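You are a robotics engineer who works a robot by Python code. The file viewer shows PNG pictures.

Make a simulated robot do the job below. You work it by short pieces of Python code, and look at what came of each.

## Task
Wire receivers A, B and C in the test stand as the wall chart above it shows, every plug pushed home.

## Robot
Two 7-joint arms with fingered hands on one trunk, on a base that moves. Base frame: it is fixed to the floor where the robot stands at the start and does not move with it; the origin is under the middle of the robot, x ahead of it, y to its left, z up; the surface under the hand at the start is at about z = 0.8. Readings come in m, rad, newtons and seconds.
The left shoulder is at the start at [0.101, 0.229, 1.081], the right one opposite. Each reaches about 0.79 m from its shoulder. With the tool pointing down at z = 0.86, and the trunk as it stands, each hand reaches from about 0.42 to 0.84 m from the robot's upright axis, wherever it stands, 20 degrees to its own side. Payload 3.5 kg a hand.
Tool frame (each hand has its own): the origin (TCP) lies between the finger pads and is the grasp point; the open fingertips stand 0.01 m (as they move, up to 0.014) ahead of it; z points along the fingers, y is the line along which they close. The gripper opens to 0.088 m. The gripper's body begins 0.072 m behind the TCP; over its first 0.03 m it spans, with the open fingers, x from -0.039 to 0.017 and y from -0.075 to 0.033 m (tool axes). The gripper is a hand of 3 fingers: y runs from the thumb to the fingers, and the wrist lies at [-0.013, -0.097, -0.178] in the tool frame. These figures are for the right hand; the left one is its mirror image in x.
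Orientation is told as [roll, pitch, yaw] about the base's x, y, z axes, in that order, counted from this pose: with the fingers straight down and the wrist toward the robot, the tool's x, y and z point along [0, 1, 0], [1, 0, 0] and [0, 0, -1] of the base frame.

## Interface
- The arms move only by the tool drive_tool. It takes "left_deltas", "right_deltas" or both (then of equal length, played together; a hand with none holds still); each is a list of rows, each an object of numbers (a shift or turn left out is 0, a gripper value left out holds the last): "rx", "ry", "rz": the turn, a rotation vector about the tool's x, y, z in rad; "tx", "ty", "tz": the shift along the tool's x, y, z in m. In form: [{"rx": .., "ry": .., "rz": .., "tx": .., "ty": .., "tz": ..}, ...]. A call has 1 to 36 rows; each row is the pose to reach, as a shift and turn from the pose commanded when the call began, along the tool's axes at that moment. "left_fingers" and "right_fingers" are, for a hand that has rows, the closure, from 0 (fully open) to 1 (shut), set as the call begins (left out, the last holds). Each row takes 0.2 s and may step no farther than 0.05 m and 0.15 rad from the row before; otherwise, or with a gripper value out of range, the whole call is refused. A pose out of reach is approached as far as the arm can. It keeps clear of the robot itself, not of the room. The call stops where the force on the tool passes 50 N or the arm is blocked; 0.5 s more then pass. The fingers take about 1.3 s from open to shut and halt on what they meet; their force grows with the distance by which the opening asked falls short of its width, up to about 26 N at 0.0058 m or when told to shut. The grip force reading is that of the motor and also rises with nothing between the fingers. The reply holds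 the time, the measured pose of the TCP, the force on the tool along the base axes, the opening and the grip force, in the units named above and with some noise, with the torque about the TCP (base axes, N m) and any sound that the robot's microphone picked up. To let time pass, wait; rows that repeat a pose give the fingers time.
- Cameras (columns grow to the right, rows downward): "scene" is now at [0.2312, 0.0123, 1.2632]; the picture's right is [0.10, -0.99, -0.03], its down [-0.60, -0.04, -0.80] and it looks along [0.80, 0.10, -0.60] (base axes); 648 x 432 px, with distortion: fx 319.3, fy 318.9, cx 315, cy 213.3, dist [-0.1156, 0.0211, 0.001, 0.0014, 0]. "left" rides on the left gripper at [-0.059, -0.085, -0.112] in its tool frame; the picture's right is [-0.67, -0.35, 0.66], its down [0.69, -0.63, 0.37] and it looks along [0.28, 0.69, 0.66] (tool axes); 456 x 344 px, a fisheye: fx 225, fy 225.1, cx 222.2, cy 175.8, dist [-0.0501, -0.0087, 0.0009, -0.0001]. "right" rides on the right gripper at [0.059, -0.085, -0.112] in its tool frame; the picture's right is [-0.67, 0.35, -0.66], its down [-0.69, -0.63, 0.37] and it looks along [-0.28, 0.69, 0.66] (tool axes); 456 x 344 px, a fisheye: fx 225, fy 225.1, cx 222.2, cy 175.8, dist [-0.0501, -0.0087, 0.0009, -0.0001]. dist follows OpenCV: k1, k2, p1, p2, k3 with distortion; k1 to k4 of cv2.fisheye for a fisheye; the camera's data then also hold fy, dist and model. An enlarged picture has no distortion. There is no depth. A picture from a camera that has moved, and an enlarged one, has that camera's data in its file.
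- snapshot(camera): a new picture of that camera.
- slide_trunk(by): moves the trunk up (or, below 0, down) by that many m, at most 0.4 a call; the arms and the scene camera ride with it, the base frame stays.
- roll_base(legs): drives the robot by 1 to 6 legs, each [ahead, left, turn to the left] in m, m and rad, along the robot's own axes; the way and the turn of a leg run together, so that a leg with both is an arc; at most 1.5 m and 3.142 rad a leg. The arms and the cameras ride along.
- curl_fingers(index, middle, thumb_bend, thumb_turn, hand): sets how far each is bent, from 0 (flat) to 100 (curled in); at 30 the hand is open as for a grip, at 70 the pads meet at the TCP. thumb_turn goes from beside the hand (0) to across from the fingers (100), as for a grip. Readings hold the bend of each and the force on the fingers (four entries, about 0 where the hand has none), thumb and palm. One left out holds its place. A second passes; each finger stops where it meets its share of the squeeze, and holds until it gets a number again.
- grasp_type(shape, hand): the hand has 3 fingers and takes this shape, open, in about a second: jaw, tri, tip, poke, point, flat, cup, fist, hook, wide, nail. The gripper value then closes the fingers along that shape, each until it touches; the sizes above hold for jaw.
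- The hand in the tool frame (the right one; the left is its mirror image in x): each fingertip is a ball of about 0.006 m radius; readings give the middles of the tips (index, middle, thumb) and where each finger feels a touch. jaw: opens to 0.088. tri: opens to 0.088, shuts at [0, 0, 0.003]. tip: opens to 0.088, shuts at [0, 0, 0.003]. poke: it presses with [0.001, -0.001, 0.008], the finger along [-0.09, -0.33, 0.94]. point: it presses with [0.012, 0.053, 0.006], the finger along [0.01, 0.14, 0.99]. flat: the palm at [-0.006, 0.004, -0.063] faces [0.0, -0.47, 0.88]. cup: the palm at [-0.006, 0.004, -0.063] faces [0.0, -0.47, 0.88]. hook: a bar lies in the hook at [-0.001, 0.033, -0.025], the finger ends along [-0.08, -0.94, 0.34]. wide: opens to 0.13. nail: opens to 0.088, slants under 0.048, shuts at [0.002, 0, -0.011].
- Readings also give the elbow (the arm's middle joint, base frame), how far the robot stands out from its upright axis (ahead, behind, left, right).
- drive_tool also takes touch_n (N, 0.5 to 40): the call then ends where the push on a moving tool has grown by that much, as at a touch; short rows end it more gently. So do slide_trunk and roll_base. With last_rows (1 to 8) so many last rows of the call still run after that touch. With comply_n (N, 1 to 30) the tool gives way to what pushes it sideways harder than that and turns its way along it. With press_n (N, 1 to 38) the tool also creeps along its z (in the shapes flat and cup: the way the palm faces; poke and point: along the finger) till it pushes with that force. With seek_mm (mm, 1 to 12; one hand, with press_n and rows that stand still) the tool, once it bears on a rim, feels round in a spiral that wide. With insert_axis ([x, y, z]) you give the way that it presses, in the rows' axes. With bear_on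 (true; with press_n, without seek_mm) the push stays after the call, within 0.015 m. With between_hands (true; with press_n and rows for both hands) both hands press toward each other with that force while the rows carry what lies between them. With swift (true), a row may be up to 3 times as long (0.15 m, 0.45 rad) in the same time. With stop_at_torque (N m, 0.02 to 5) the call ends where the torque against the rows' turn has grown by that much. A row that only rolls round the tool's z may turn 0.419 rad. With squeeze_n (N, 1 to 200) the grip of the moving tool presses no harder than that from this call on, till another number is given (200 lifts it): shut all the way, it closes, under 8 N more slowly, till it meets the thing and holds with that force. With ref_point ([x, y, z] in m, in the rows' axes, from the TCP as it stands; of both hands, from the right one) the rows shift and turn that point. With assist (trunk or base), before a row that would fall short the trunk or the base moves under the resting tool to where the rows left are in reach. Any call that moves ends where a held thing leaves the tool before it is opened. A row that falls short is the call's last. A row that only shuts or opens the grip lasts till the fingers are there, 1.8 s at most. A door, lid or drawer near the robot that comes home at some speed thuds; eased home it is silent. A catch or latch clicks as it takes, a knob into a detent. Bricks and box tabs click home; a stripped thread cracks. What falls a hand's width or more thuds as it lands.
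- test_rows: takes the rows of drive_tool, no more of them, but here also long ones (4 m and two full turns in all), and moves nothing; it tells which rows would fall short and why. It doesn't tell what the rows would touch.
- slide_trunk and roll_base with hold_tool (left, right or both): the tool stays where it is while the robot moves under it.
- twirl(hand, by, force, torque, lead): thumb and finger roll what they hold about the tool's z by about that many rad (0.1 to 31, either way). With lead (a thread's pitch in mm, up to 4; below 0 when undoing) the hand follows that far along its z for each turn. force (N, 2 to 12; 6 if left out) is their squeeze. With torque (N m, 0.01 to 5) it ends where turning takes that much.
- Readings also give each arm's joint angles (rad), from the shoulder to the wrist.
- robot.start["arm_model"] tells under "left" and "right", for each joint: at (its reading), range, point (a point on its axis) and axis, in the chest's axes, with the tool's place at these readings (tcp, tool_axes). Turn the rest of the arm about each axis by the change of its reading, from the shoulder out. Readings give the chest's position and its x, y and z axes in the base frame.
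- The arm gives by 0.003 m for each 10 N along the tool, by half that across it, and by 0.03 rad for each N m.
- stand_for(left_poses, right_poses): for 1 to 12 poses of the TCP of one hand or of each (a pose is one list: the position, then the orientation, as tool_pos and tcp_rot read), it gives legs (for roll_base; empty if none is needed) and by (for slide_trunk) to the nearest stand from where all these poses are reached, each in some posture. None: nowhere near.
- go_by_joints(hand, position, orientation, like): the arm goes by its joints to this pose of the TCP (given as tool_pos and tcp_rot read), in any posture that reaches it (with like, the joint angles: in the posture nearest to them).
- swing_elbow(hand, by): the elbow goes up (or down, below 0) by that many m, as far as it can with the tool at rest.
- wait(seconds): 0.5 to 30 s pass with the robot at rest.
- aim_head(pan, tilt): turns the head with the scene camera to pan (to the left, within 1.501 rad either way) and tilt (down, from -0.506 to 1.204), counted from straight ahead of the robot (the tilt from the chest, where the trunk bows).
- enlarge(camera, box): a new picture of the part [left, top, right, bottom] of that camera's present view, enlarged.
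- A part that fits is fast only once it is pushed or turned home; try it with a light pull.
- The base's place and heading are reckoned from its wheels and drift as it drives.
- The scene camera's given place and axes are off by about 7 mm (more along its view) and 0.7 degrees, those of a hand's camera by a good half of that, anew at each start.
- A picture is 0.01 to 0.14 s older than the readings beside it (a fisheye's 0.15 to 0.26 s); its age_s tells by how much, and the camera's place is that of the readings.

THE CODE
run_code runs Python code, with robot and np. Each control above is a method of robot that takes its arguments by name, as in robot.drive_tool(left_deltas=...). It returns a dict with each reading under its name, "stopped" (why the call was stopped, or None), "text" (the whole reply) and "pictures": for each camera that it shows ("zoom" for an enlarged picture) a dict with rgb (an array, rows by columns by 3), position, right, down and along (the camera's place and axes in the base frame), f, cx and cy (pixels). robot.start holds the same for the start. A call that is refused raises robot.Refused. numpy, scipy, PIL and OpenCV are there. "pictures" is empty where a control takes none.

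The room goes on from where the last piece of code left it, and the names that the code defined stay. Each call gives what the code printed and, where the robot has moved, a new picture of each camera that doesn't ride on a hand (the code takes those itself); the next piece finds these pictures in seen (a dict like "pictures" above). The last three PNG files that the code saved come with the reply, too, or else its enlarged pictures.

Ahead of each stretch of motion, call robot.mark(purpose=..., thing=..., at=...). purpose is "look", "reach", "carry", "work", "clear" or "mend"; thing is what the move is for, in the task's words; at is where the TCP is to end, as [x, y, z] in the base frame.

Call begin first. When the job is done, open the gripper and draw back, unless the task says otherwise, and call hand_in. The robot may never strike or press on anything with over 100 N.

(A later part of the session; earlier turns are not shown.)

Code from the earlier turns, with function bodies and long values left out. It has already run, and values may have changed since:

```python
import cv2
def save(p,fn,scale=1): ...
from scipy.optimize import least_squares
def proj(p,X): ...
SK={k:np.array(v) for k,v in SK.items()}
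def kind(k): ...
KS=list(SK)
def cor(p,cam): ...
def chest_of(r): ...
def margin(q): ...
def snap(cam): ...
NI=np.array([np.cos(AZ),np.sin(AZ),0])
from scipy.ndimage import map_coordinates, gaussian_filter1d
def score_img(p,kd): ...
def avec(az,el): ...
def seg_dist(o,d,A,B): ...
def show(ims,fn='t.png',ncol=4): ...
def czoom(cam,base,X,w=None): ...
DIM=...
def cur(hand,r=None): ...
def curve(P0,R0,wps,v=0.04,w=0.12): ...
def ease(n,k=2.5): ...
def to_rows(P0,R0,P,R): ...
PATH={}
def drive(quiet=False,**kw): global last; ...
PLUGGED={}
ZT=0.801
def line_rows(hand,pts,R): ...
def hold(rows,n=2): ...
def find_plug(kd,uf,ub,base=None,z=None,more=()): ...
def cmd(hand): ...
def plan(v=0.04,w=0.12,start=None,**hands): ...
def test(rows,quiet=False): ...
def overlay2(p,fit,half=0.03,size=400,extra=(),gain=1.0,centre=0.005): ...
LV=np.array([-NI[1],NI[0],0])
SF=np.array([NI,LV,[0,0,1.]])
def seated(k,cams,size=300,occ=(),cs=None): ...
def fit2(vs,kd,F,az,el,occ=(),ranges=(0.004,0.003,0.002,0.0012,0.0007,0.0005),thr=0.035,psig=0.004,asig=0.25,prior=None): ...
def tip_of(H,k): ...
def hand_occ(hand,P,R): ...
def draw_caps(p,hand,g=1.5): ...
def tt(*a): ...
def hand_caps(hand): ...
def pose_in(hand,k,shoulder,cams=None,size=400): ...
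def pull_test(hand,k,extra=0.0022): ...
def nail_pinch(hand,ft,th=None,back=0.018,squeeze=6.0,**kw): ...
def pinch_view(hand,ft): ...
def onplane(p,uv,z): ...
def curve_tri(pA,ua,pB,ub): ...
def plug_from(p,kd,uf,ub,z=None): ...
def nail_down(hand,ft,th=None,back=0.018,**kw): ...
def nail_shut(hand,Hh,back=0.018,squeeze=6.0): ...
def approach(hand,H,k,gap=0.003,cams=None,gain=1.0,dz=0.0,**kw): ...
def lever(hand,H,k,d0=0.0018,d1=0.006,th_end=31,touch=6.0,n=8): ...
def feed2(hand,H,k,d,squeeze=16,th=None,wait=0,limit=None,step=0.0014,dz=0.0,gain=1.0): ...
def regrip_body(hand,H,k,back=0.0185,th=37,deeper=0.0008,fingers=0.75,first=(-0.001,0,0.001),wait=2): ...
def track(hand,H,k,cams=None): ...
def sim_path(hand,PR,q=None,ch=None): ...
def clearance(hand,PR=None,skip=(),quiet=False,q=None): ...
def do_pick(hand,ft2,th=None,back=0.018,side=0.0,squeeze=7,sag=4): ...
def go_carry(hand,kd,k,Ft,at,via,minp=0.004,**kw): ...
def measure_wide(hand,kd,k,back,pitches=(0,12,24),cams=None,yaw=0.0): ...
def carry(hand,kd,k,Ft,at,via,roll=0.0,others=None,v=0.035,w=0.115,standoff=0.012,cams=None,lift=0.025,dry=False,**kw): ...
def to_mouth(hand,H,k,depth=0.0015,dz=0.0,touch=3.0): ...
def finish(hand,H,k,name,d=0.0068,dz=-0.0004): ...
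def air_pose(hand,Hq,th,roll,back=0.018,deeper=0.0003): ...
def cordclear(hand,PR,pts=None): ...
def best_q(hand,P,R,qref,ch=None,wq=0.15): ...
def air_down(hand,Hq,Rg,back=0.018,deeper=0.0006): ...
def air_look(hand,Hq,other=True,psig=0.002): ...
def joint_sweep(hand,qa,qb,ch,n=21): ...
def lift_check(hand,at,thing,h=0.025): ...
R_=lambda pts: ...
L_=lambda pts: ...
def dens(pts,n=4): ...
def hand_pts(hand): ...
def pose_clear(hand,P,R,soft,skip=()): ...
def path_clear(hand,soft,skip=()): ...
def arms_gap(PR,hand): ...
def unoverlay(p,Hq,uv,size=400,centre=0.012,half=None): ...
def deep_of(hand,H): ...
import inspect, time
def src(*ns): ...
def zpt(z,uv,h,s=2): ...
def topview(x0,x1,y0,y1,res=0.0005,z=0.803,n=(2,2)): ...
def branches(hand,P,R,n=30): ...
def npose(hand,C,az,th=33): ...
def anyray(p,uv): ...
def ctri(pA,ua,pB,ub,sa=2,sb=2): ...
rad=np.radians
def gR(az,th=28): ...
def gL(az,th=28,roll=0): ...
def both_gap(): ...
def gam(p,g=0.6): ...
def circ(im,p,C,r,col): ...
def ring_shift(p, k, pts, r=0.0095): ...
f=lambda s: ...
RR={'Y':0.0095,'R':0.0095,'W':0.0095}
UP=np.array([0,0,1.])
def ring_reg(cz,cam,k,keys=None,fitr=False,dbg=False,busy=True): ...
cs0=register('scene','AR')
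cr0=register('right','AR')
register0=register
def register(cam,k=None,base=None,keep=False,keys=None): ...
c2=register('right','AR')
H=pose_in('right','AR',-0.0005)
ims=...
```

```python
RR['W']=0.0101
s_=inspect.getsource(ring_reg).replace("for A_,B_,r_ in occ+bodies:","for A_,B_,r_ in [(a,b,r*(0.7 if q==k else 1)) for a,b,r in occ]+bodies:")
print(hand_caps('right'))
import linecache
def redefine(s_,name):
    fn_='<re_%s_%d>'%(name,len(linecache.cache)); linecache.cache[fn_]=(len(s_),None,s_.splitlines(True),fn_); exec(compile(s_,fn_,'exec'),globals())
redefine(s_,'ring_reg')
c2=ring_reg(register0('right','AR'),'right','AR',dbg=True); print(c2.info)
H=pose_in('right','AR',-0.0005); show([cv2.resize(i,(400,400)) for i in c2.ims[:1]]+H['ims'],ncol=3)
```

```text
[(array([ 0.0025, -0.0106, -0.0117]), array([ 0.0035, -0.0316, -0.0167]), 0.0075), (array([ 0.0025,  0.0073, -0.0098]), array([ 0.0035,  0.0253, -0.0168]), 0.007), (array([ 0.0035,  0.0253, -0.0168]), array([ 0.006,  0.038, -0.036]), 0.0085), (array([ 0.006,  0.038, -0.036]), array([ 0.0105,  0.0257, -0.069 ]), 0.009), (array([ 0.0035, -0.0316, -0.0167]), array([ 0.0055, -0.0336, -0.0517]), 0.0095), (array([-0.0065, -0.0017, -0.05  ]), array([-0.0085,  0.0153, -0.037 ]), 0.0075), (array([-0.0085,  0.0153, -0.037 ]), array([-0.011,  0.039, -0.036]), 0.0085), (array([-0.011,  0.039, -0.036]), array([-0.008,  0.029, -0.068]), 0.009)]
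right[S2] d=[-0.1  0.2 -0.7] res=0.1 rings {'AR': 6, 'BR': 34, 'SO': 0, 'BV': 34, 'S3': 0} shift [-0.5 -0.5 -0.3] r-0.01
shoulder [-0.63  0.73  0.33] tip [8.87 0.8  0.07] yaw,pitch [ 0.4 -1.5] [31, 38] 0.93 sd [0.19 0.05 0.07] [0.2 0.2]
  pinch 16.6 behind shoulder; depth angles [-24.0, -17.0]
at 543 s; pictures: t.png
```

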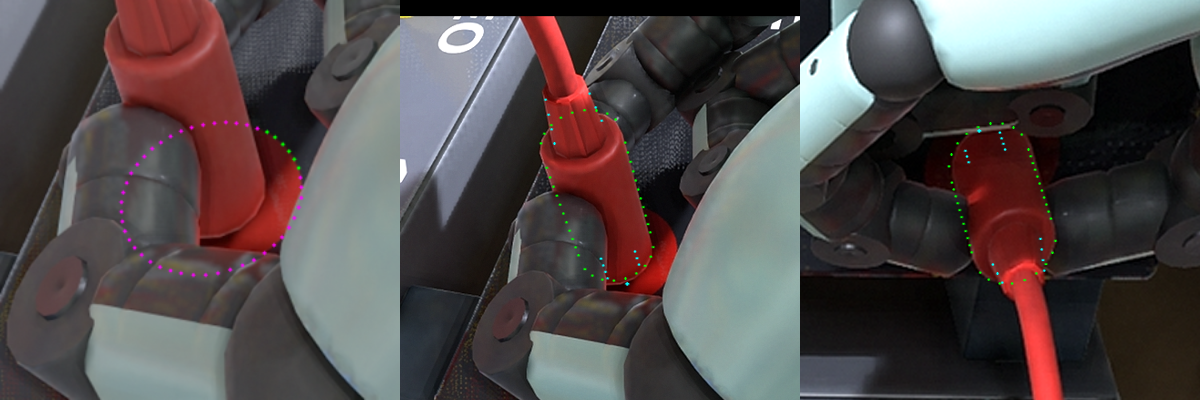

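```python
robot.mark(purpose='reach',thing='white plug lying against the yellow ones',at=[0.745,0.462,0.815])
last=robot.grasp_type(shape='poke',hand='left'); print(last['left_fingertips'],cur('left')[0])
v=snap('left'); save(v,'l.png',2)
top=topview(0.40,0.86,0.2,0.72,n=(2,3))
```

```text
[[-0.0011, 0.0037, 0.0035], [0.0083, -0.0029, -0.0371], [-0.0098, 0.0026, -0.0319]] [0.7346 0.4339 0.8405]
at 544 s; pictures: scene, l.png, top.png
```

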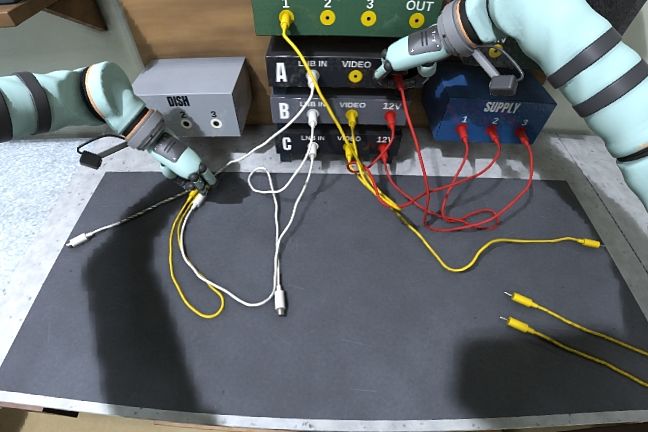

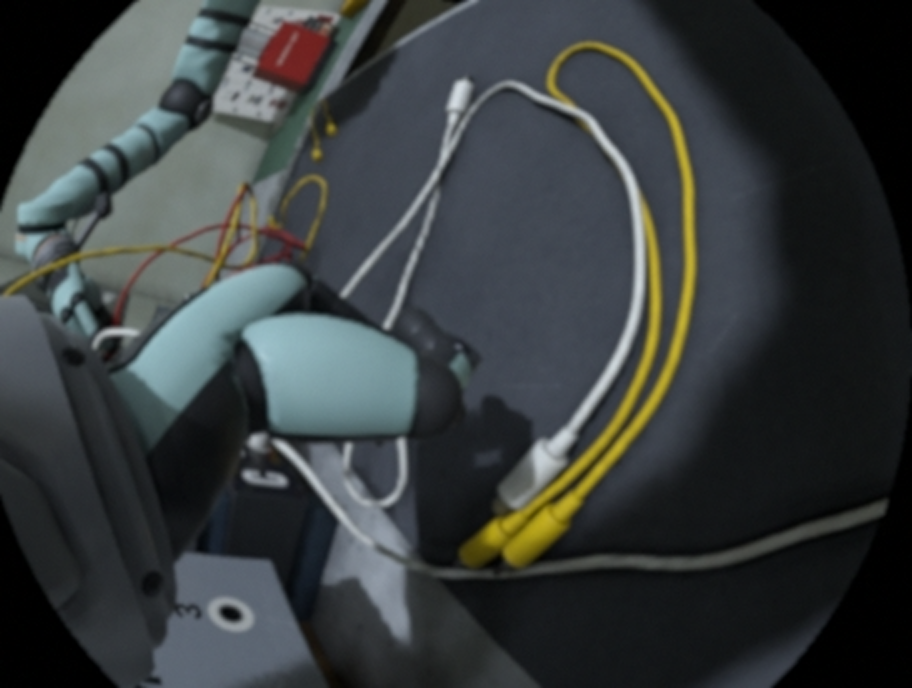

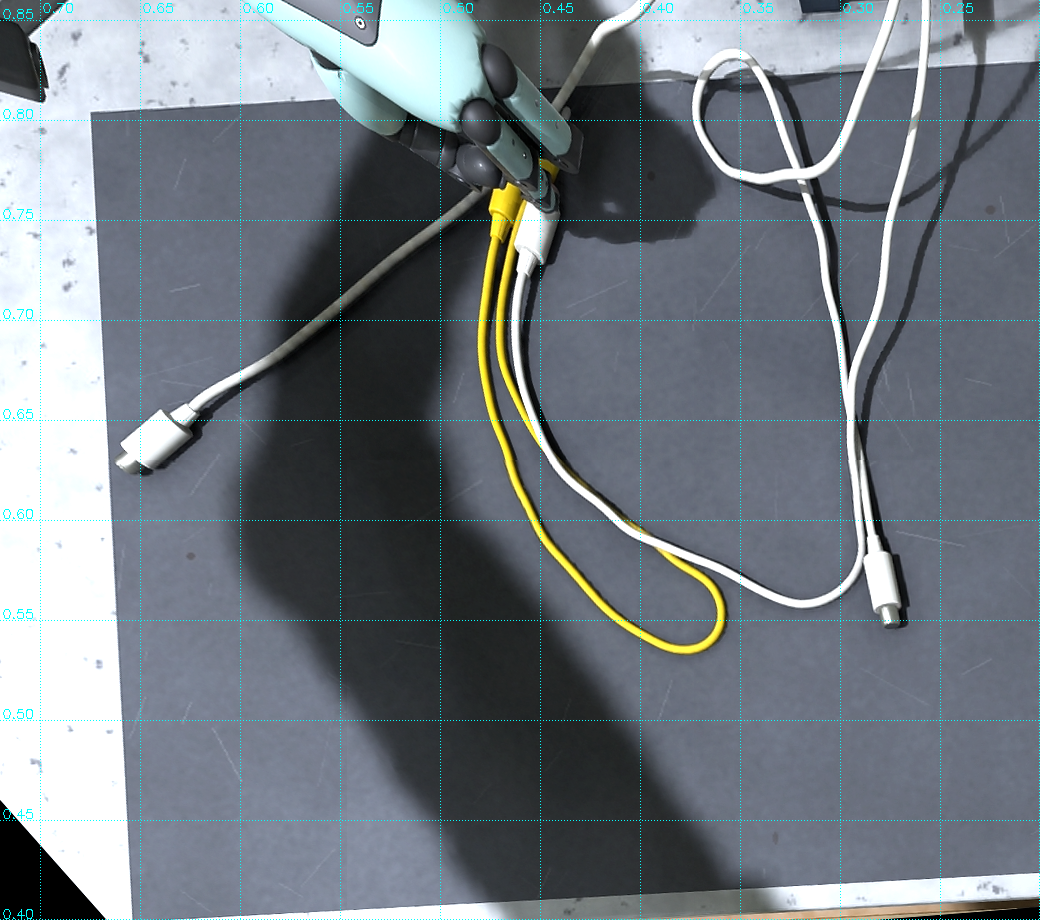

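```python
v=snap('left'); pl=czoom('left',v,np.array([0.755,0.455,0.806]),50); fits={}
for nm,kd,F,az in [('W2a','W',(0.754,0.445,0.8073),-20),('Y1a','Y',(0.776,0.463,0.808),-11),('Y1b','Y',(0.792,0.441,0.8063),-22)]:
    F=np.array(F); Hh=fit2([pl],kd,F,rad(az),0.0,ranges=(0.004,0.003,0.002,0.001,0.0006),psig=0.003,asig=0.1,prior=lambda x:np.array([(x[2]-F[2])/0.0003,x[4]/0.02])); fits[nm]=Hh
    print(nm,Hh['F'],np.degrees(Hh['az']).round(1),Hh['n'],round(Hh['inl'],2))
show([overlay2(pl,h,size=400,half=0.04,centre=0.012,gain=1.4) for h in fits.values()])
print(find_plug('W',(205,195),(193,205))['F'])
```

```text
W2a [0.7561 0.4463 0.8077] -18.6 [71] 0.93
Y1a [0.7747 0.4614 0.8079] -17.1 [68] 0.72
Y1b [0.7931 0.4396 0.8061] -22.8 [53] 0.94
W F [0.7543 0.4453 0.8073] az -17.4 [51] 0.98
[0.7543 0.4453 0.8073]
at 544 s; pictures: t.png
```

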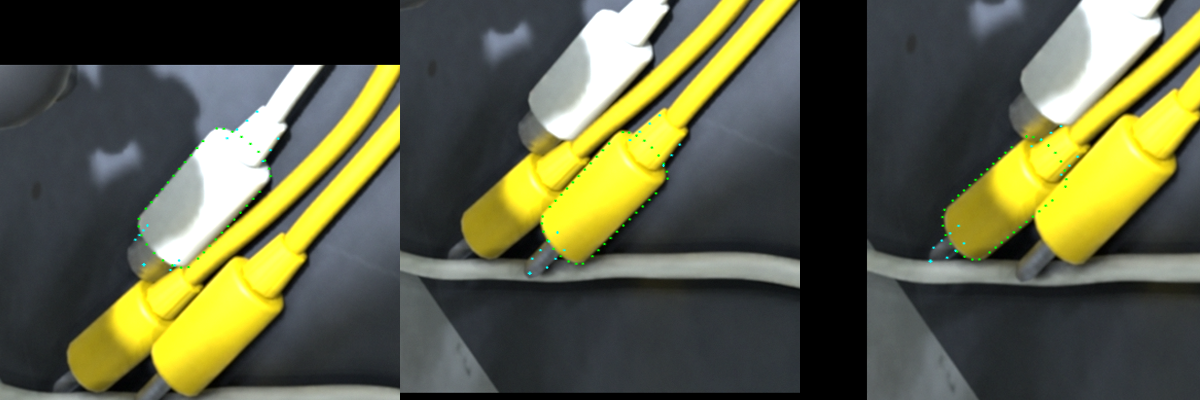

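```python
cI=np.array(last['left_fingertips'][0]); W=fits['W2a']; aW=avec(W['az'],0); lW=np.cross(UP,aW)
S0=np.r_[(W['F']-aW*0.019+lW*0.0125)[:2],0.8003]
Rk=gL(-20,10,-12)
tips=[S0+[0,-0.004,0.032],S0+[0,0,0.0215],S0+[0,0,0.0150]]
P0,R0=cur('left')
fn_,_=curve(P0,R0,[(t-Rk@cI,Rk) for t in tips],v=0.012,w=0.07); Ps,Rs=fn_(ease(6,1.6)[0])
rows={'left_deltas':line_rows('left',list(Ps)+[Ps[-1]]*2,list(Rs)+[Rs[-1]]*2)}
test(rows)
robot.mark(purpose='reach',thing='white plug lying against the yellow ones',at=Ps[-1].tolist())
r=drive(quiet=True,**rows); P,R=cur('left'); print(np.round((P+R@cI-tips[-1])*1e3,1),r['stopped'],r['left_finger forces'],r.get('left_touch'))
v=snap('left'); pl=czoom('left',v,np.array([0.745,0.458,0.808]),50); ps=czoom('scene',snap('scene'),np.array([0.745,0.458,0.808]))
show([overlay2(p,W,size=450,half=0.04,centre=0.012,gain=1.4,extra=[P+R@cI]) for p in (pl,ps)])
```

```text
{'left_deltas': 8} every row is in reach
[0.3 0.4 0.7] None [0.0, 0.0, 0.0, 0.0, 0.0, 0.0] None
at 546 s; pictures: scene, t.png
```

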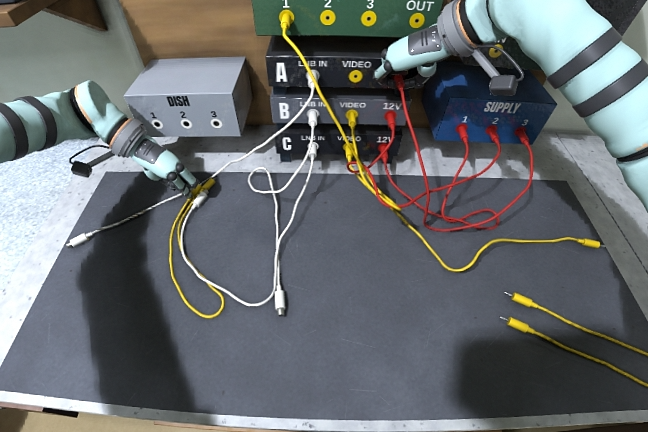

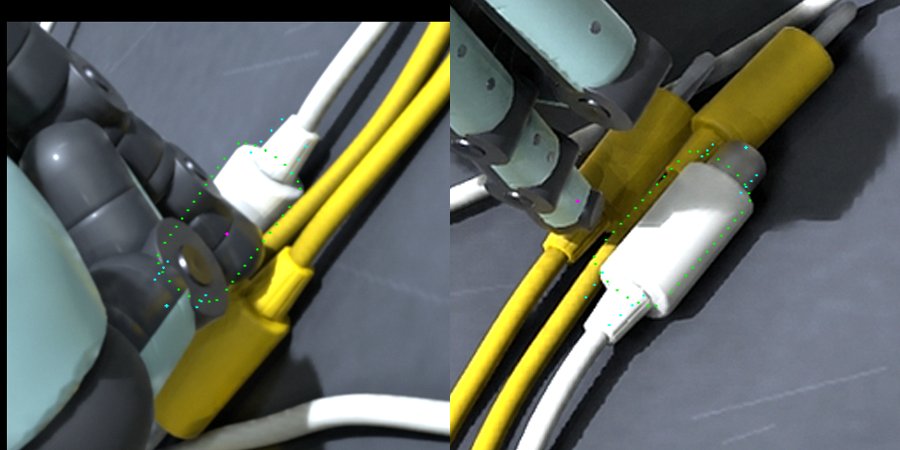

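```python
tips=[S0-lW*0.004+[0,0,0.0128],S0-lW*0.014-aW*0.001+[0,0,0.0095],S0-lW*0.035-aW*0.007+[0,0,0.008],S0-lW*0.062-aW*0.016+[0,0,0.008]]
P0,R0=cur('left'); fn_,_=curve(P0,R0,[(t-Rk@cI,Rk) for t in tips],v=0.012,w=0.07); Ps,Rs=fn_(ease(9,2.0)[0])
rows={'left_deltas':line_rows('left',list(Ps)+[Ps[-1]],list(Rs)+[Rs[-1]])}
test(rows)
robot.mark(purpose='work',thing='slide the white plug away from the yellow ones',at=Ps[-1].tolist())
r=drive(quiet=True,**rows); P,R=cur('left'); print(np.round((P+R@cI-tips[-1])*1e3,1),r['stopped'],r['left_finger forces'],r.get('left_touch'))
top=topview(0.50,0.86,0.25,0.60,n=(2,2)); v=snap('left'); save(v,'l.png',2)
```

```text
{'left_deltas': 10} every row is in reach
[-0.4 -1.1 -0.7] None [0.1, 0.0, 0.0, 0.0, 0.0, 0.0] None
at 548 s; pictures: scene, top.png, l.png
```

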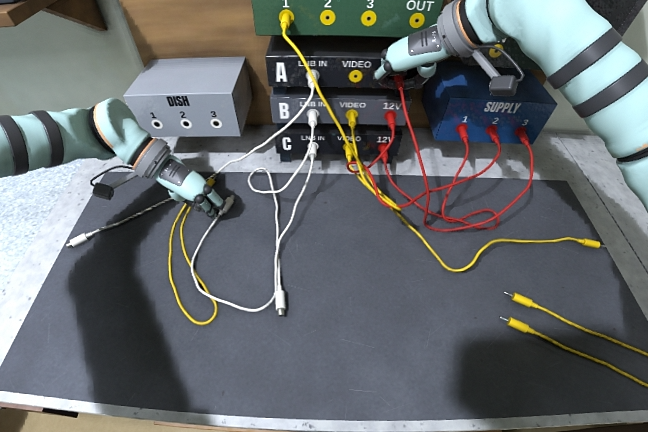

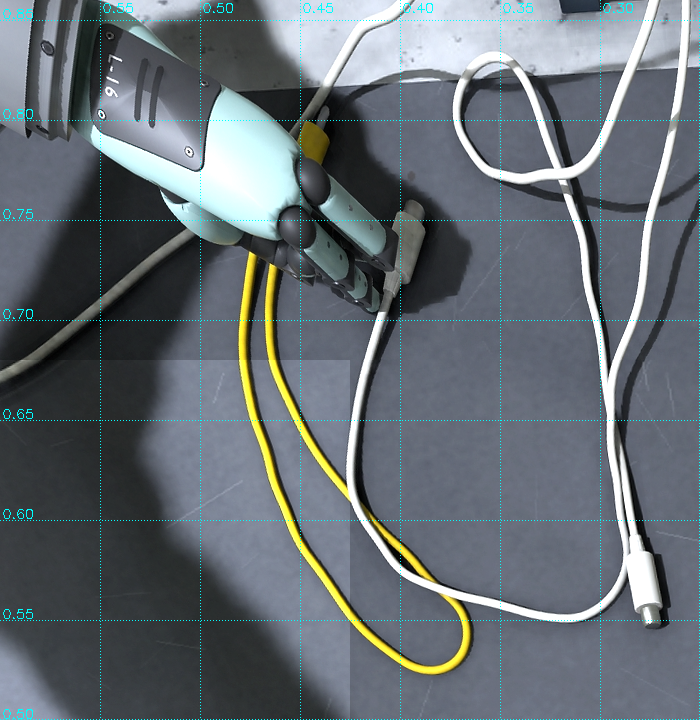

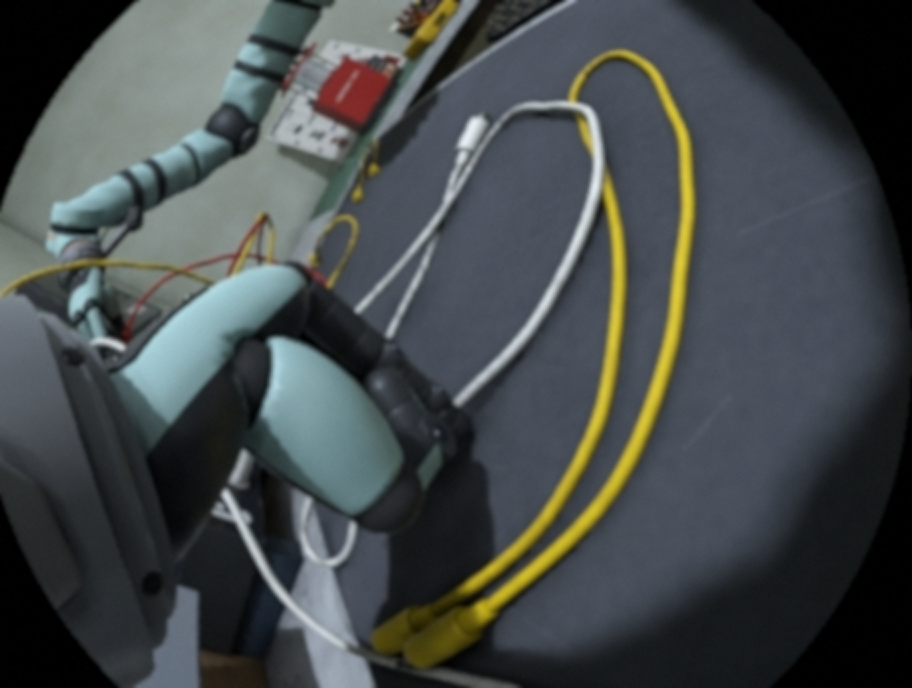

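```python
U0=np.array([0.546,0.389,0.8003]); Ru=gL(-25,6,0)
P0,R0=cmd('left'); T=lambda t,R:(np.array(t)-R@cI,R)
wl=[(P0+[-0.012,0.008,0.022],R0),T((0.62,0.405,0.85),gL(-22,8,-5)),T(U0+[0.004,0,0.028],Ru),T(U0+[0,0,0.012],Ru)]
rows=plan(v=0.035,w=0.1,left=wl); test(rows); s=sim_path('left',PATH['left']); print(np.round(s[-1],2))
for azE in (-25,-50,-75):
    st=[T((0.52,0.39,0.806),Ru),T((0.485,0.42,0.806),gL(-25+(azE+25)*0.25,6)),T((0.455,0.49,0.806),gL(-25+(azE+25)*0.6,6)),T((0.435,0.565,0.806),gL(azE,6))]
    rr=plan(v=0.04,w=0.1,left=wl+st); print(azE,end=' '); test(rr); s=sim_path('left',PATH['left']); print(np.round(s[-1],2),round(min(margin(q[:7]) for q in s),2))
```

```text
{'left_deltas': 8} every row is in reach
[ 1.9   1.43 -1.91  2.17 -1.05  0.86  1.42  0.    0.43  0.68  1.13]
-25 {'left_deltas': 13} every row is in reach
[ 1.77  2.09 -2.01  2.23 -1.21  1.28  0.76  0.    0.24  0.73  1.14] 0.14
-50 {'left_deltas': 13} every row is in reach
[ 1.8   1.94 -2.    2.19 -1.36  1.51  0.45  0.    0.28  0.73  1.13] 0.18
-75 {'left_deltas': 17} every row is in reach
[ 1.82  1.81 -1.98  2.21 -1.55  1.71  0.17  0.    0.32  0.73  1.13] 0.21
at 548 s; pictures: scene
```

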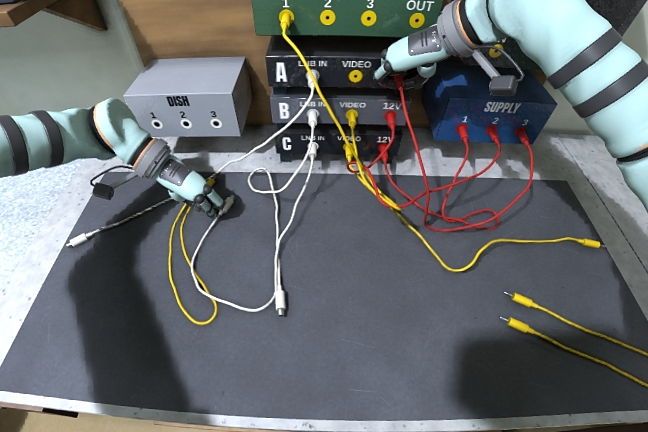

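```python
wl=[(P0+[-0.012,0.008,0.022],R0),T((0.62,0.405,0.848),gL(-22,8,-5)),T(U0+[0.004,0,0.027],Ru),T(U0+[0,0,0.009],Ru)]
rows=hold(plan(v=0.032,w=0.1,left=wl),2); test(rows)
robot.mark(purpose='reach',thing='loop of the yellow cable under the white cord',at=wl[-1][0].tolist())
r=drive(quiet=True,**rows); P,R=cur('left'); print(P+R@cI,r['left_finger forces'],r['left_mean force'])
top=topview(0.48,0.86,0.25,0.60,n=(2,2)); v=snap('left'); save(v,'l.png',2)
```

```text
{'left_deltas': 11} every row is in reach
[0.5461 0.3904 0.8096] [0.0, 0.0, 0.0, 0.1, 0.0, 0.0] [-0.12, -0.41, -0.27]
at 551 s; pictures: scene, top.png, l.png
```

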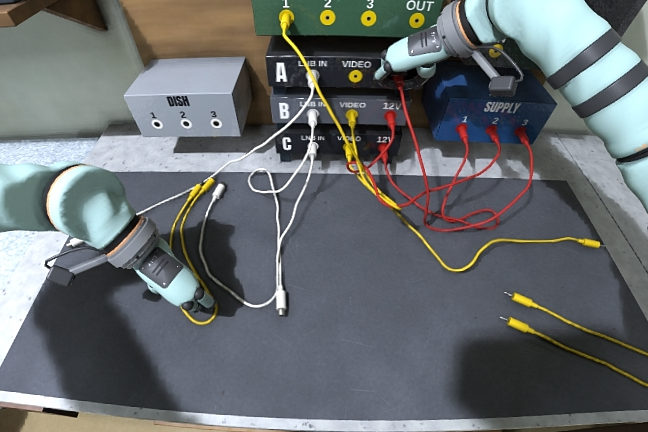

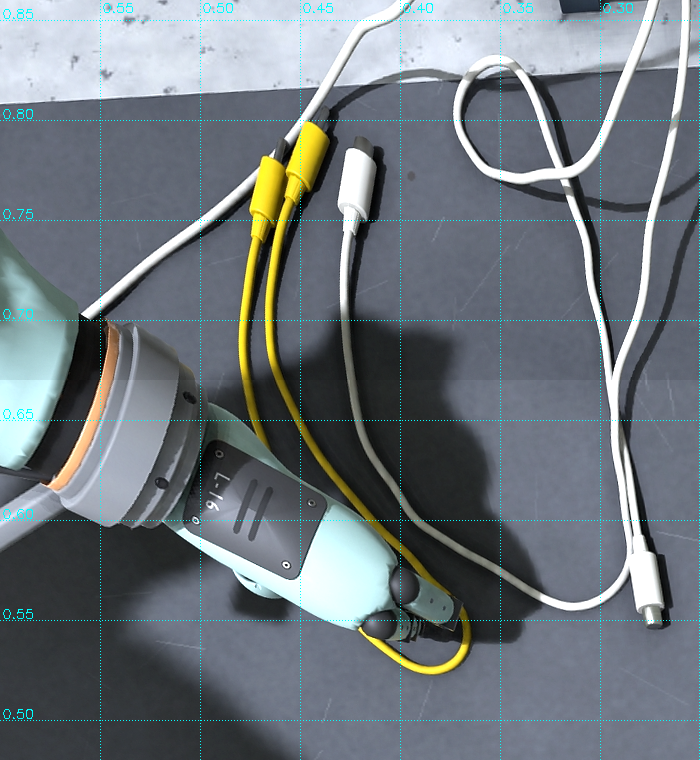

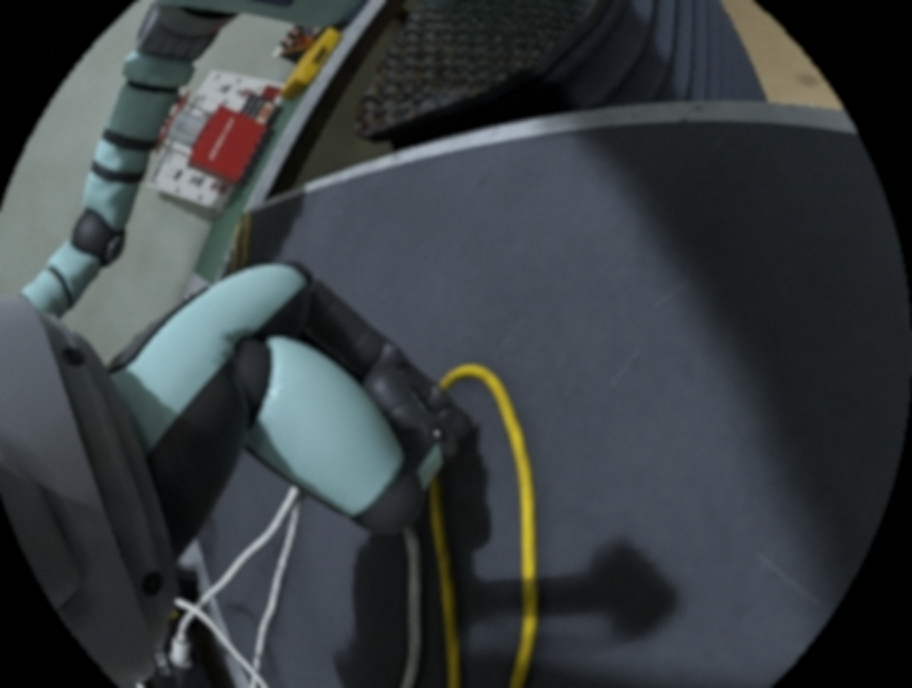

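```python
P0,R0=cur('left'); z0=(P0+R0@cI)[2]; azE=-50
st=[T((0.52,0.39,z0),Ru),T((0.485,0.42,z0),gL(-31,6)),T((0.455,0.49,z0),gL(-40,6)),T((0.433,0.568,z0),gL(azE,6))]
fn_,_=curve(P0,R0,st,v=0.02,w=0.1); Ps,Rs=fn_(ease(15,2.5)[0])
rows={'left_deltas':line_rows('left',[P0]*2+list(Ps)+[Ps[-1]],[R0]*2+list(Rs)+[Rs[-1]])}; test(rows)
robot.mark(purpose='work',thing='draw the yellow cable clear of the white ones',at=Ps[-1].tolist())
r=drive(quiet=True,**rows,press_n=1.5,insert_axis=(R0.T@np.array([0,0,-1.])).tolist()); P,R=cur('left'); print(r['stopped'],P+R@cI,r['left_finger forces'],r['left_contact_force'])
top=topview(0.40,0.86,0.25,0.72,n=(2,2)); v=snap('left'); save(v,'l.png',2)
```

```text
{'left_deltas': 18} every row is in reach
None [0.4319 0.5663 0.8077] [0.0, 0.0, 0.1, 0.0, 0.0, 0.0] [-1.6, -1.7, 1.4]
at 554 s; pictures: scene, top.png, l.png
```

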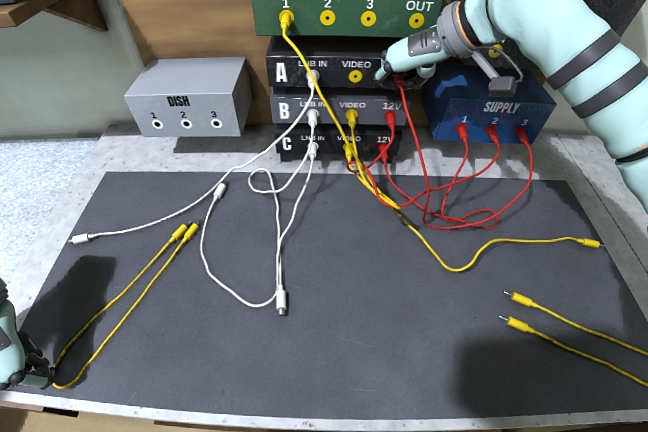

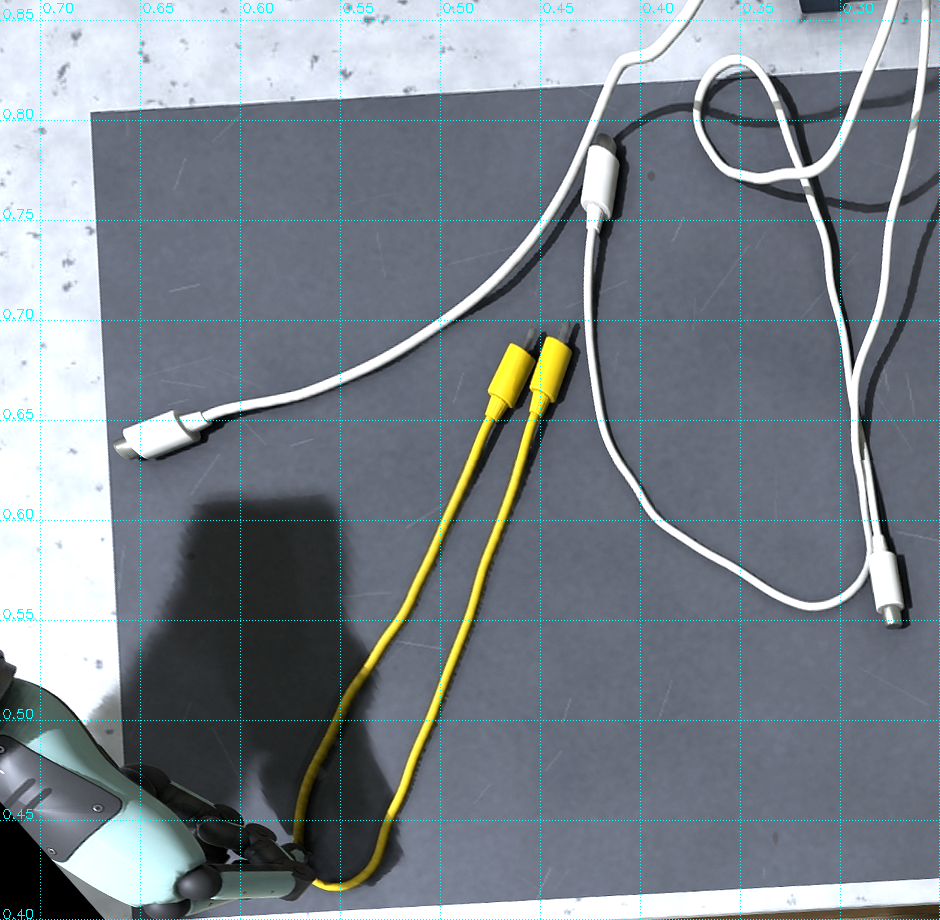

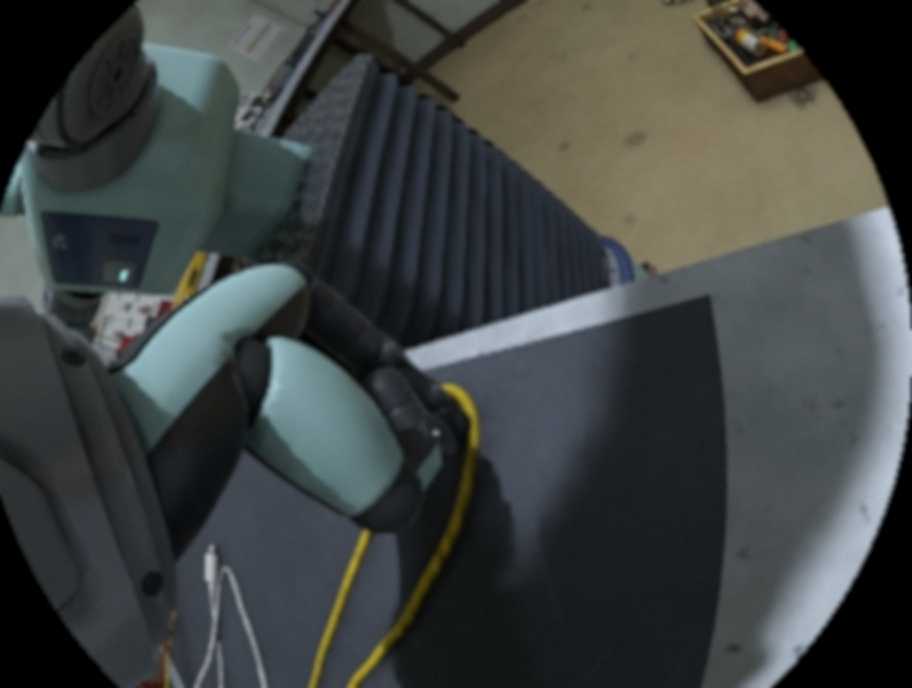

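```python
ch=chest_of(last); t0=time.time()
for C in [(0.58,0.52),(0.63,0.45),(0.55,0.45),(0.50,0.37)]:
    for az in (60,100,130,160):
        print(C,az,*[h[0].upper()+str({k:v[0] for k,v in branches(h,*npose(h,(C[0],C[1],0.807),az,31),n=12).items() if v[0]>0.03}) for h in ('right','left')])
print(time.time()-t0)
```

```text
(0.58, 0.52) 60 R{'-n': 0.2, '+n': 0.3, '-p': 0.17, '+p': 0.18} L{}
(0.58, 0.52) 100 R{} L{}
(0.58, 0.52) 130 R{} L{'+n': 0.24, '+p': 0.04}
(0.58, 0.52) 160 R{} L{'-p': 0.16, '+n': 0.18}
(0.63, 0.45) 60 R{'+n': 0.52, '+p': 0.11, '-p': 0.49} L{}
(0.63, 0.45) 100 R{} L{'+n': 0.2, '-p': 0.27}
(0.63, 0.45) 130 R{} L{'+n': 0.08}
(0.63, 0.45) 160 R{} L{'+n': 0.43, '-p': 0.23}
(0.55, 0.45) 60 R{'+p': 0.31, '+n': 0.61, '-p': 0.6} L{}
(0.55, 0.45) 100 R{'+n': 0.28, '-p': 0.21} L{}
(0.55, 0.45) 130 R{} L{'+n': 0.23}
(0.55, 0.45) 160 R{} L{}
(0.5, 0.37) 60 R{'+p': 0.55} L{}
(0.5, 0.37) 100 R{'-p': 0.25, '+n': 0.66, '+p': 0.33} L{}
(0.5, 0.37) 130 R{'-p': 0.07, '+n': 0.44} L{'+n': 0.24}
(0.5, 0.37) 160 R{'+n': 0.15} L{'-p': 0.23}
14.670865774154663
at 554 s; pictures: none, as the robot has not moved
```

```python
P0,R0=cur('left'); z0=(P0+R0@cI)[2]
st=[T((0.427,0.60,z0),gL(-52,6)),T((0.423,0.638,z0),gL(-54,6))]
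fn_,_=curve(P0,R0,st,v=0.02,w=0.1); Ps,Rs=fn_(ease(6,2.0)[0])
rows={'left_deltas':line_rows('left',list(Ps)+[Ps[-1]],list(Rs)+[Rs[-1]])}; test(rows)
robot.mark(purpose='work',thing='draw the yellow cable clear of the white ones',at=Ps[-1].tolist())
r=drive(quiet=True,**rows,press_n=1.5,insert_axis=(R0.T@np.array([0,0,-1.])).tolist()); P,R=cur('left'); print(r['stopped'],P+R@cI,r['left_finger forces'],r['left_contact_force'])
top=topview(0.40,0.86,0.25,0.72,n=(2,2))
```

```text
{'left_deltas': 7} every row is in reach
None [0.423  0.6391 0.809 ] [0.0, 0.0, 0.0, 0.1, 0.0, 0.0] [0.1, -3.0, 3.6]
at 556 s; pictures: scene, top.png
```

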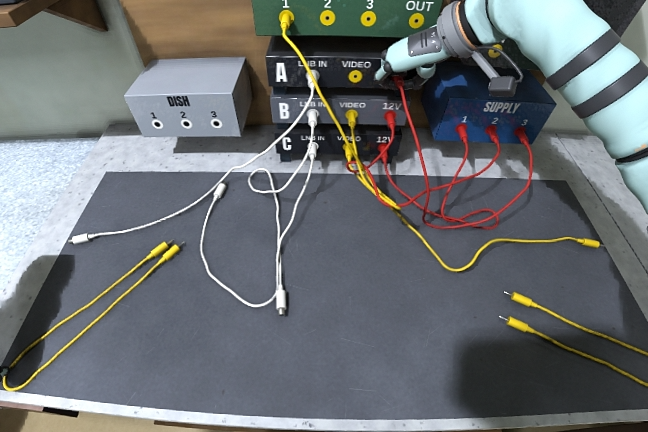

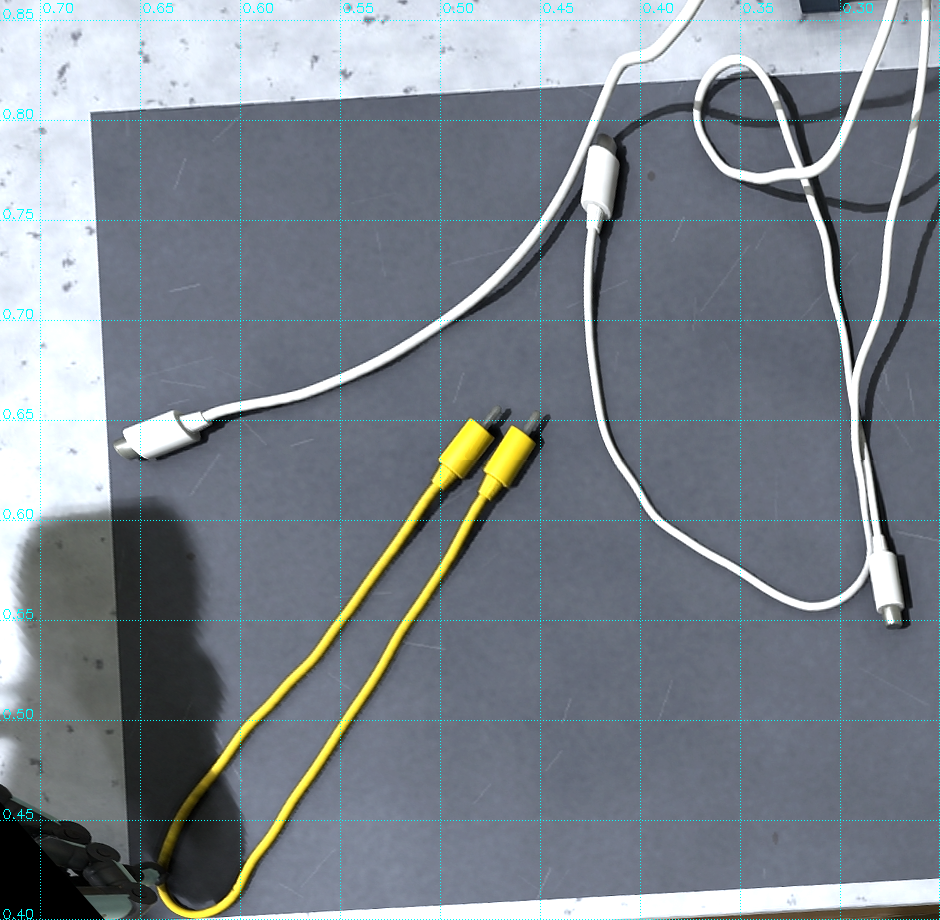

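```python
base=snap('scene'); bc=cor(base,'scene')
def plug_at(kd,F,az,base=None):
    base=base or snap('scene'); bc=cor(base,'scene'); F=np.array([F[0],F[1],ZT+DIM[kd]['r']]); u=proj(bc,np.array([F,F-avec(rad(az),0)*0.025]))
    return find_plug(kd,u[0],u[1],base)
fa=plug_at('Y',(0.643,0.477),-40,base); fb=plug_at('Y',(0.640,0.457),-34,base); show([fa['im'],fb['im']])
la=np.cross(UP,fa['a']); pa=fa['F']-fa['a']*0.019; sep=(pa-fb['F'])@np.cross(UP,fb['a']); print(sep)
S0=np.r_[(pa-la*sep/2)[:2],0.8003]; Rk=gL(-38,6,0); P0,R0=cmd('left')
wl=[(P0+[0.003,-0.008,0.018],R0),T((0.52,0.56,0.848),gL(-46,6)),T(S0+[-0.006,0.004,0.034],Rk),T(S0+[0,0,0.0158],Rk)]
rows=plan(v=0.034,w=0.1,left=wl); test(rows); print(S0)
```

```text
Y F [0.6443 0.4769 0.8063] az -37.4 [54] 0.8
Y F [0.6409 0.4564 0.8063] az -31.6 [56] 0.59
0.02118281541293403
{'left_deltas': 11} every row is in reach
[0.6228 0.4801 0.8003]
at 556 s; pictures: scene, t.png
```

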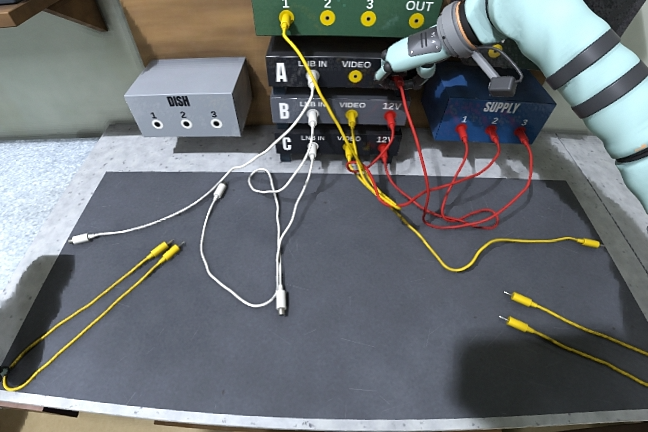

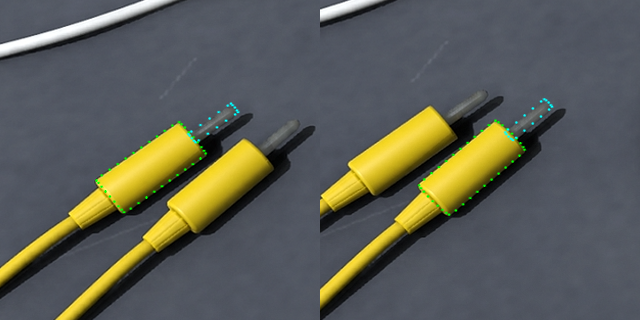

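```python
Pc,Rc=cmd('left'); P1,R1=PATH['left']
tips=[S0+la*0.003+[0,0,0.0135],S0+la*0.012-fa['a']*0.001+[0,0,0.0098],S0+la*0.024-fa['a']*0.003+[0,0,0.009],S0+la*0.037-fa['a']*0.005+[0,0,0.009]]
fn_,_=curve(P1[-1],R1[-1],[T(t,Rk) for t in tips],v=0.012,w=0.07); Ps,Rs=fn_(ease(6,1.6)[0])
rows={'left_deltas':to_rows(Pc,Rc,list(P1)+list(Ps)+[Ps[-1]],list(R1)+list(Rs)+[Rs[-1]])}; test(rows)
robot.mark(purpose='work',thing='part the two yellow plugs',at=Ps[-1].tolist())
r=drive(quiet=True,**rows); P,R=cur('left'); print(r['stopped'],np.round((P+R@cI-tips[-1])*1e3,1),r['left_finger forces'],r['left_contact_force'])
top=topview(0.40,0.80,0.3,0.70,n=(2,2)); v=snap('left'); save(v,'l.png',2)
```

```text
{'left_deltas': 18} every row is in reach
None [-2.  -4.8  5.9] [15.0, 0.1, 0.1, 0.0, 0.1, 0.0] [-3.0, -5.8, 12.5]
at 560 s; pictures: scene, top.png, l.png
```

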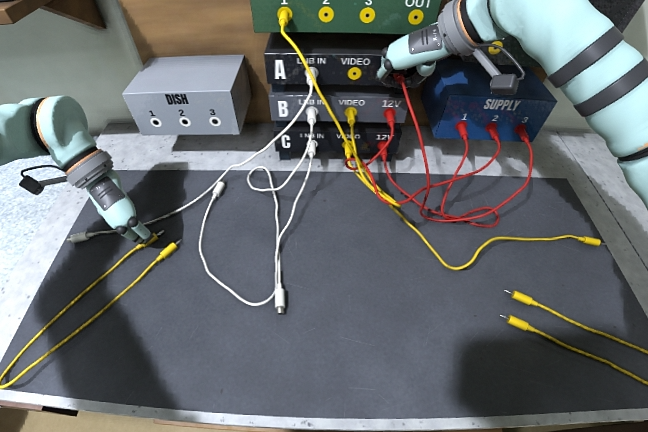

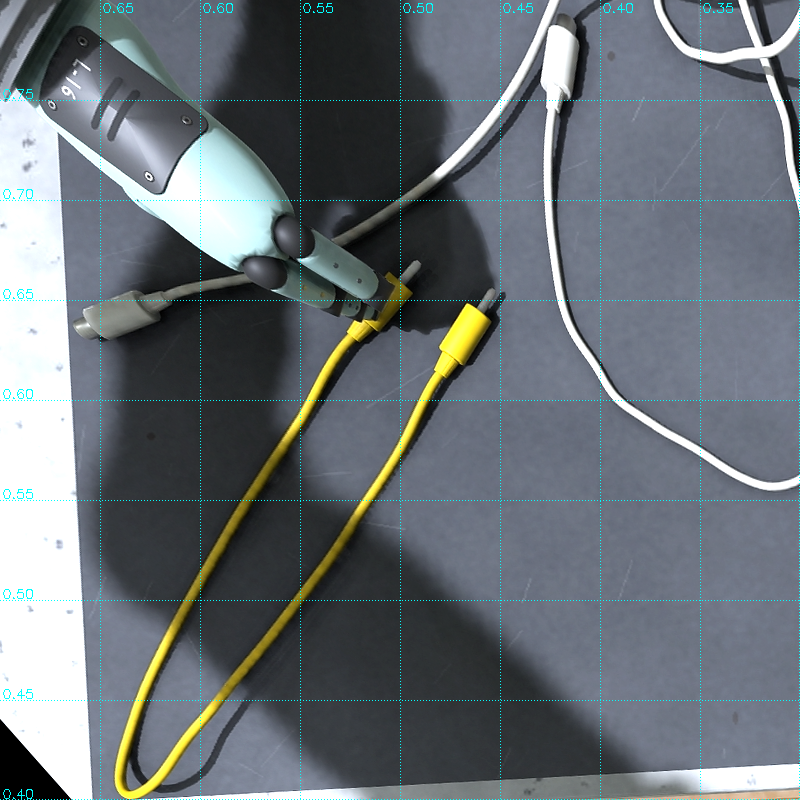

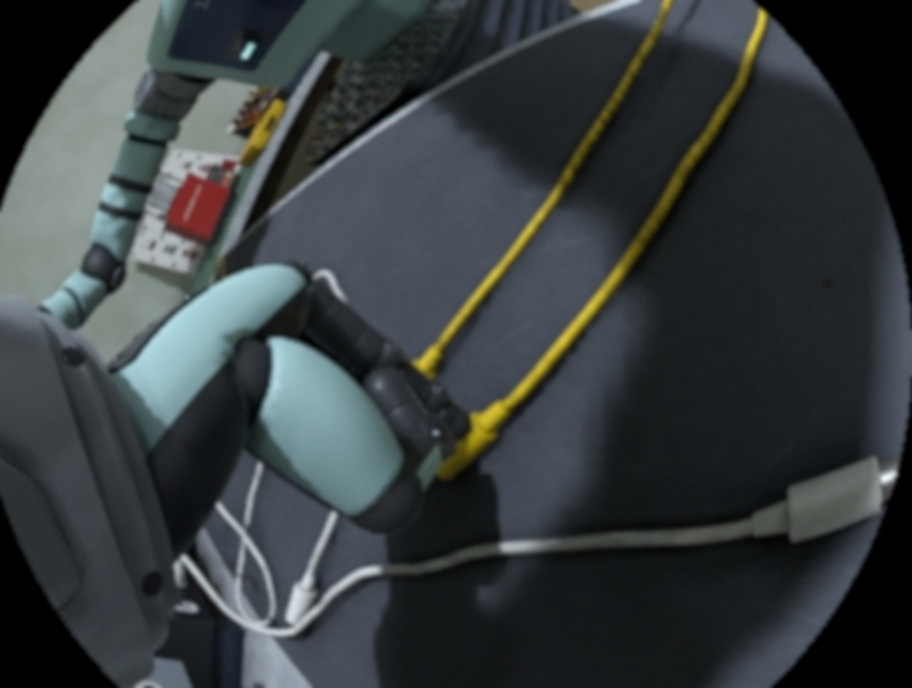

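```python
P0,R0=cur('left')
robot.mark(purpose='clear',thing='yellow plug',at=(P0+[0,0,0.02]).tolist())
r=drive(quiet=True,left_deltas=line_rows('left',[P0+[0,0,z] for z in (0.006,0.015,0.024,0.028,0.028)],R0)); P,R=cur('left'); print(P+R@cI,r['left_finger forces'])
top=topview(0.40,0.80,0.3,0.70,n=(2,2)); v=snap('left'); save(v,'l.png',2)
```

```text
[0.6416 0.5118 0.8369] [0.0, 0.0, 0.0, 0.0, 0.1, 0.0]
at 562 s; pictures: scene, top.png, l.png
```

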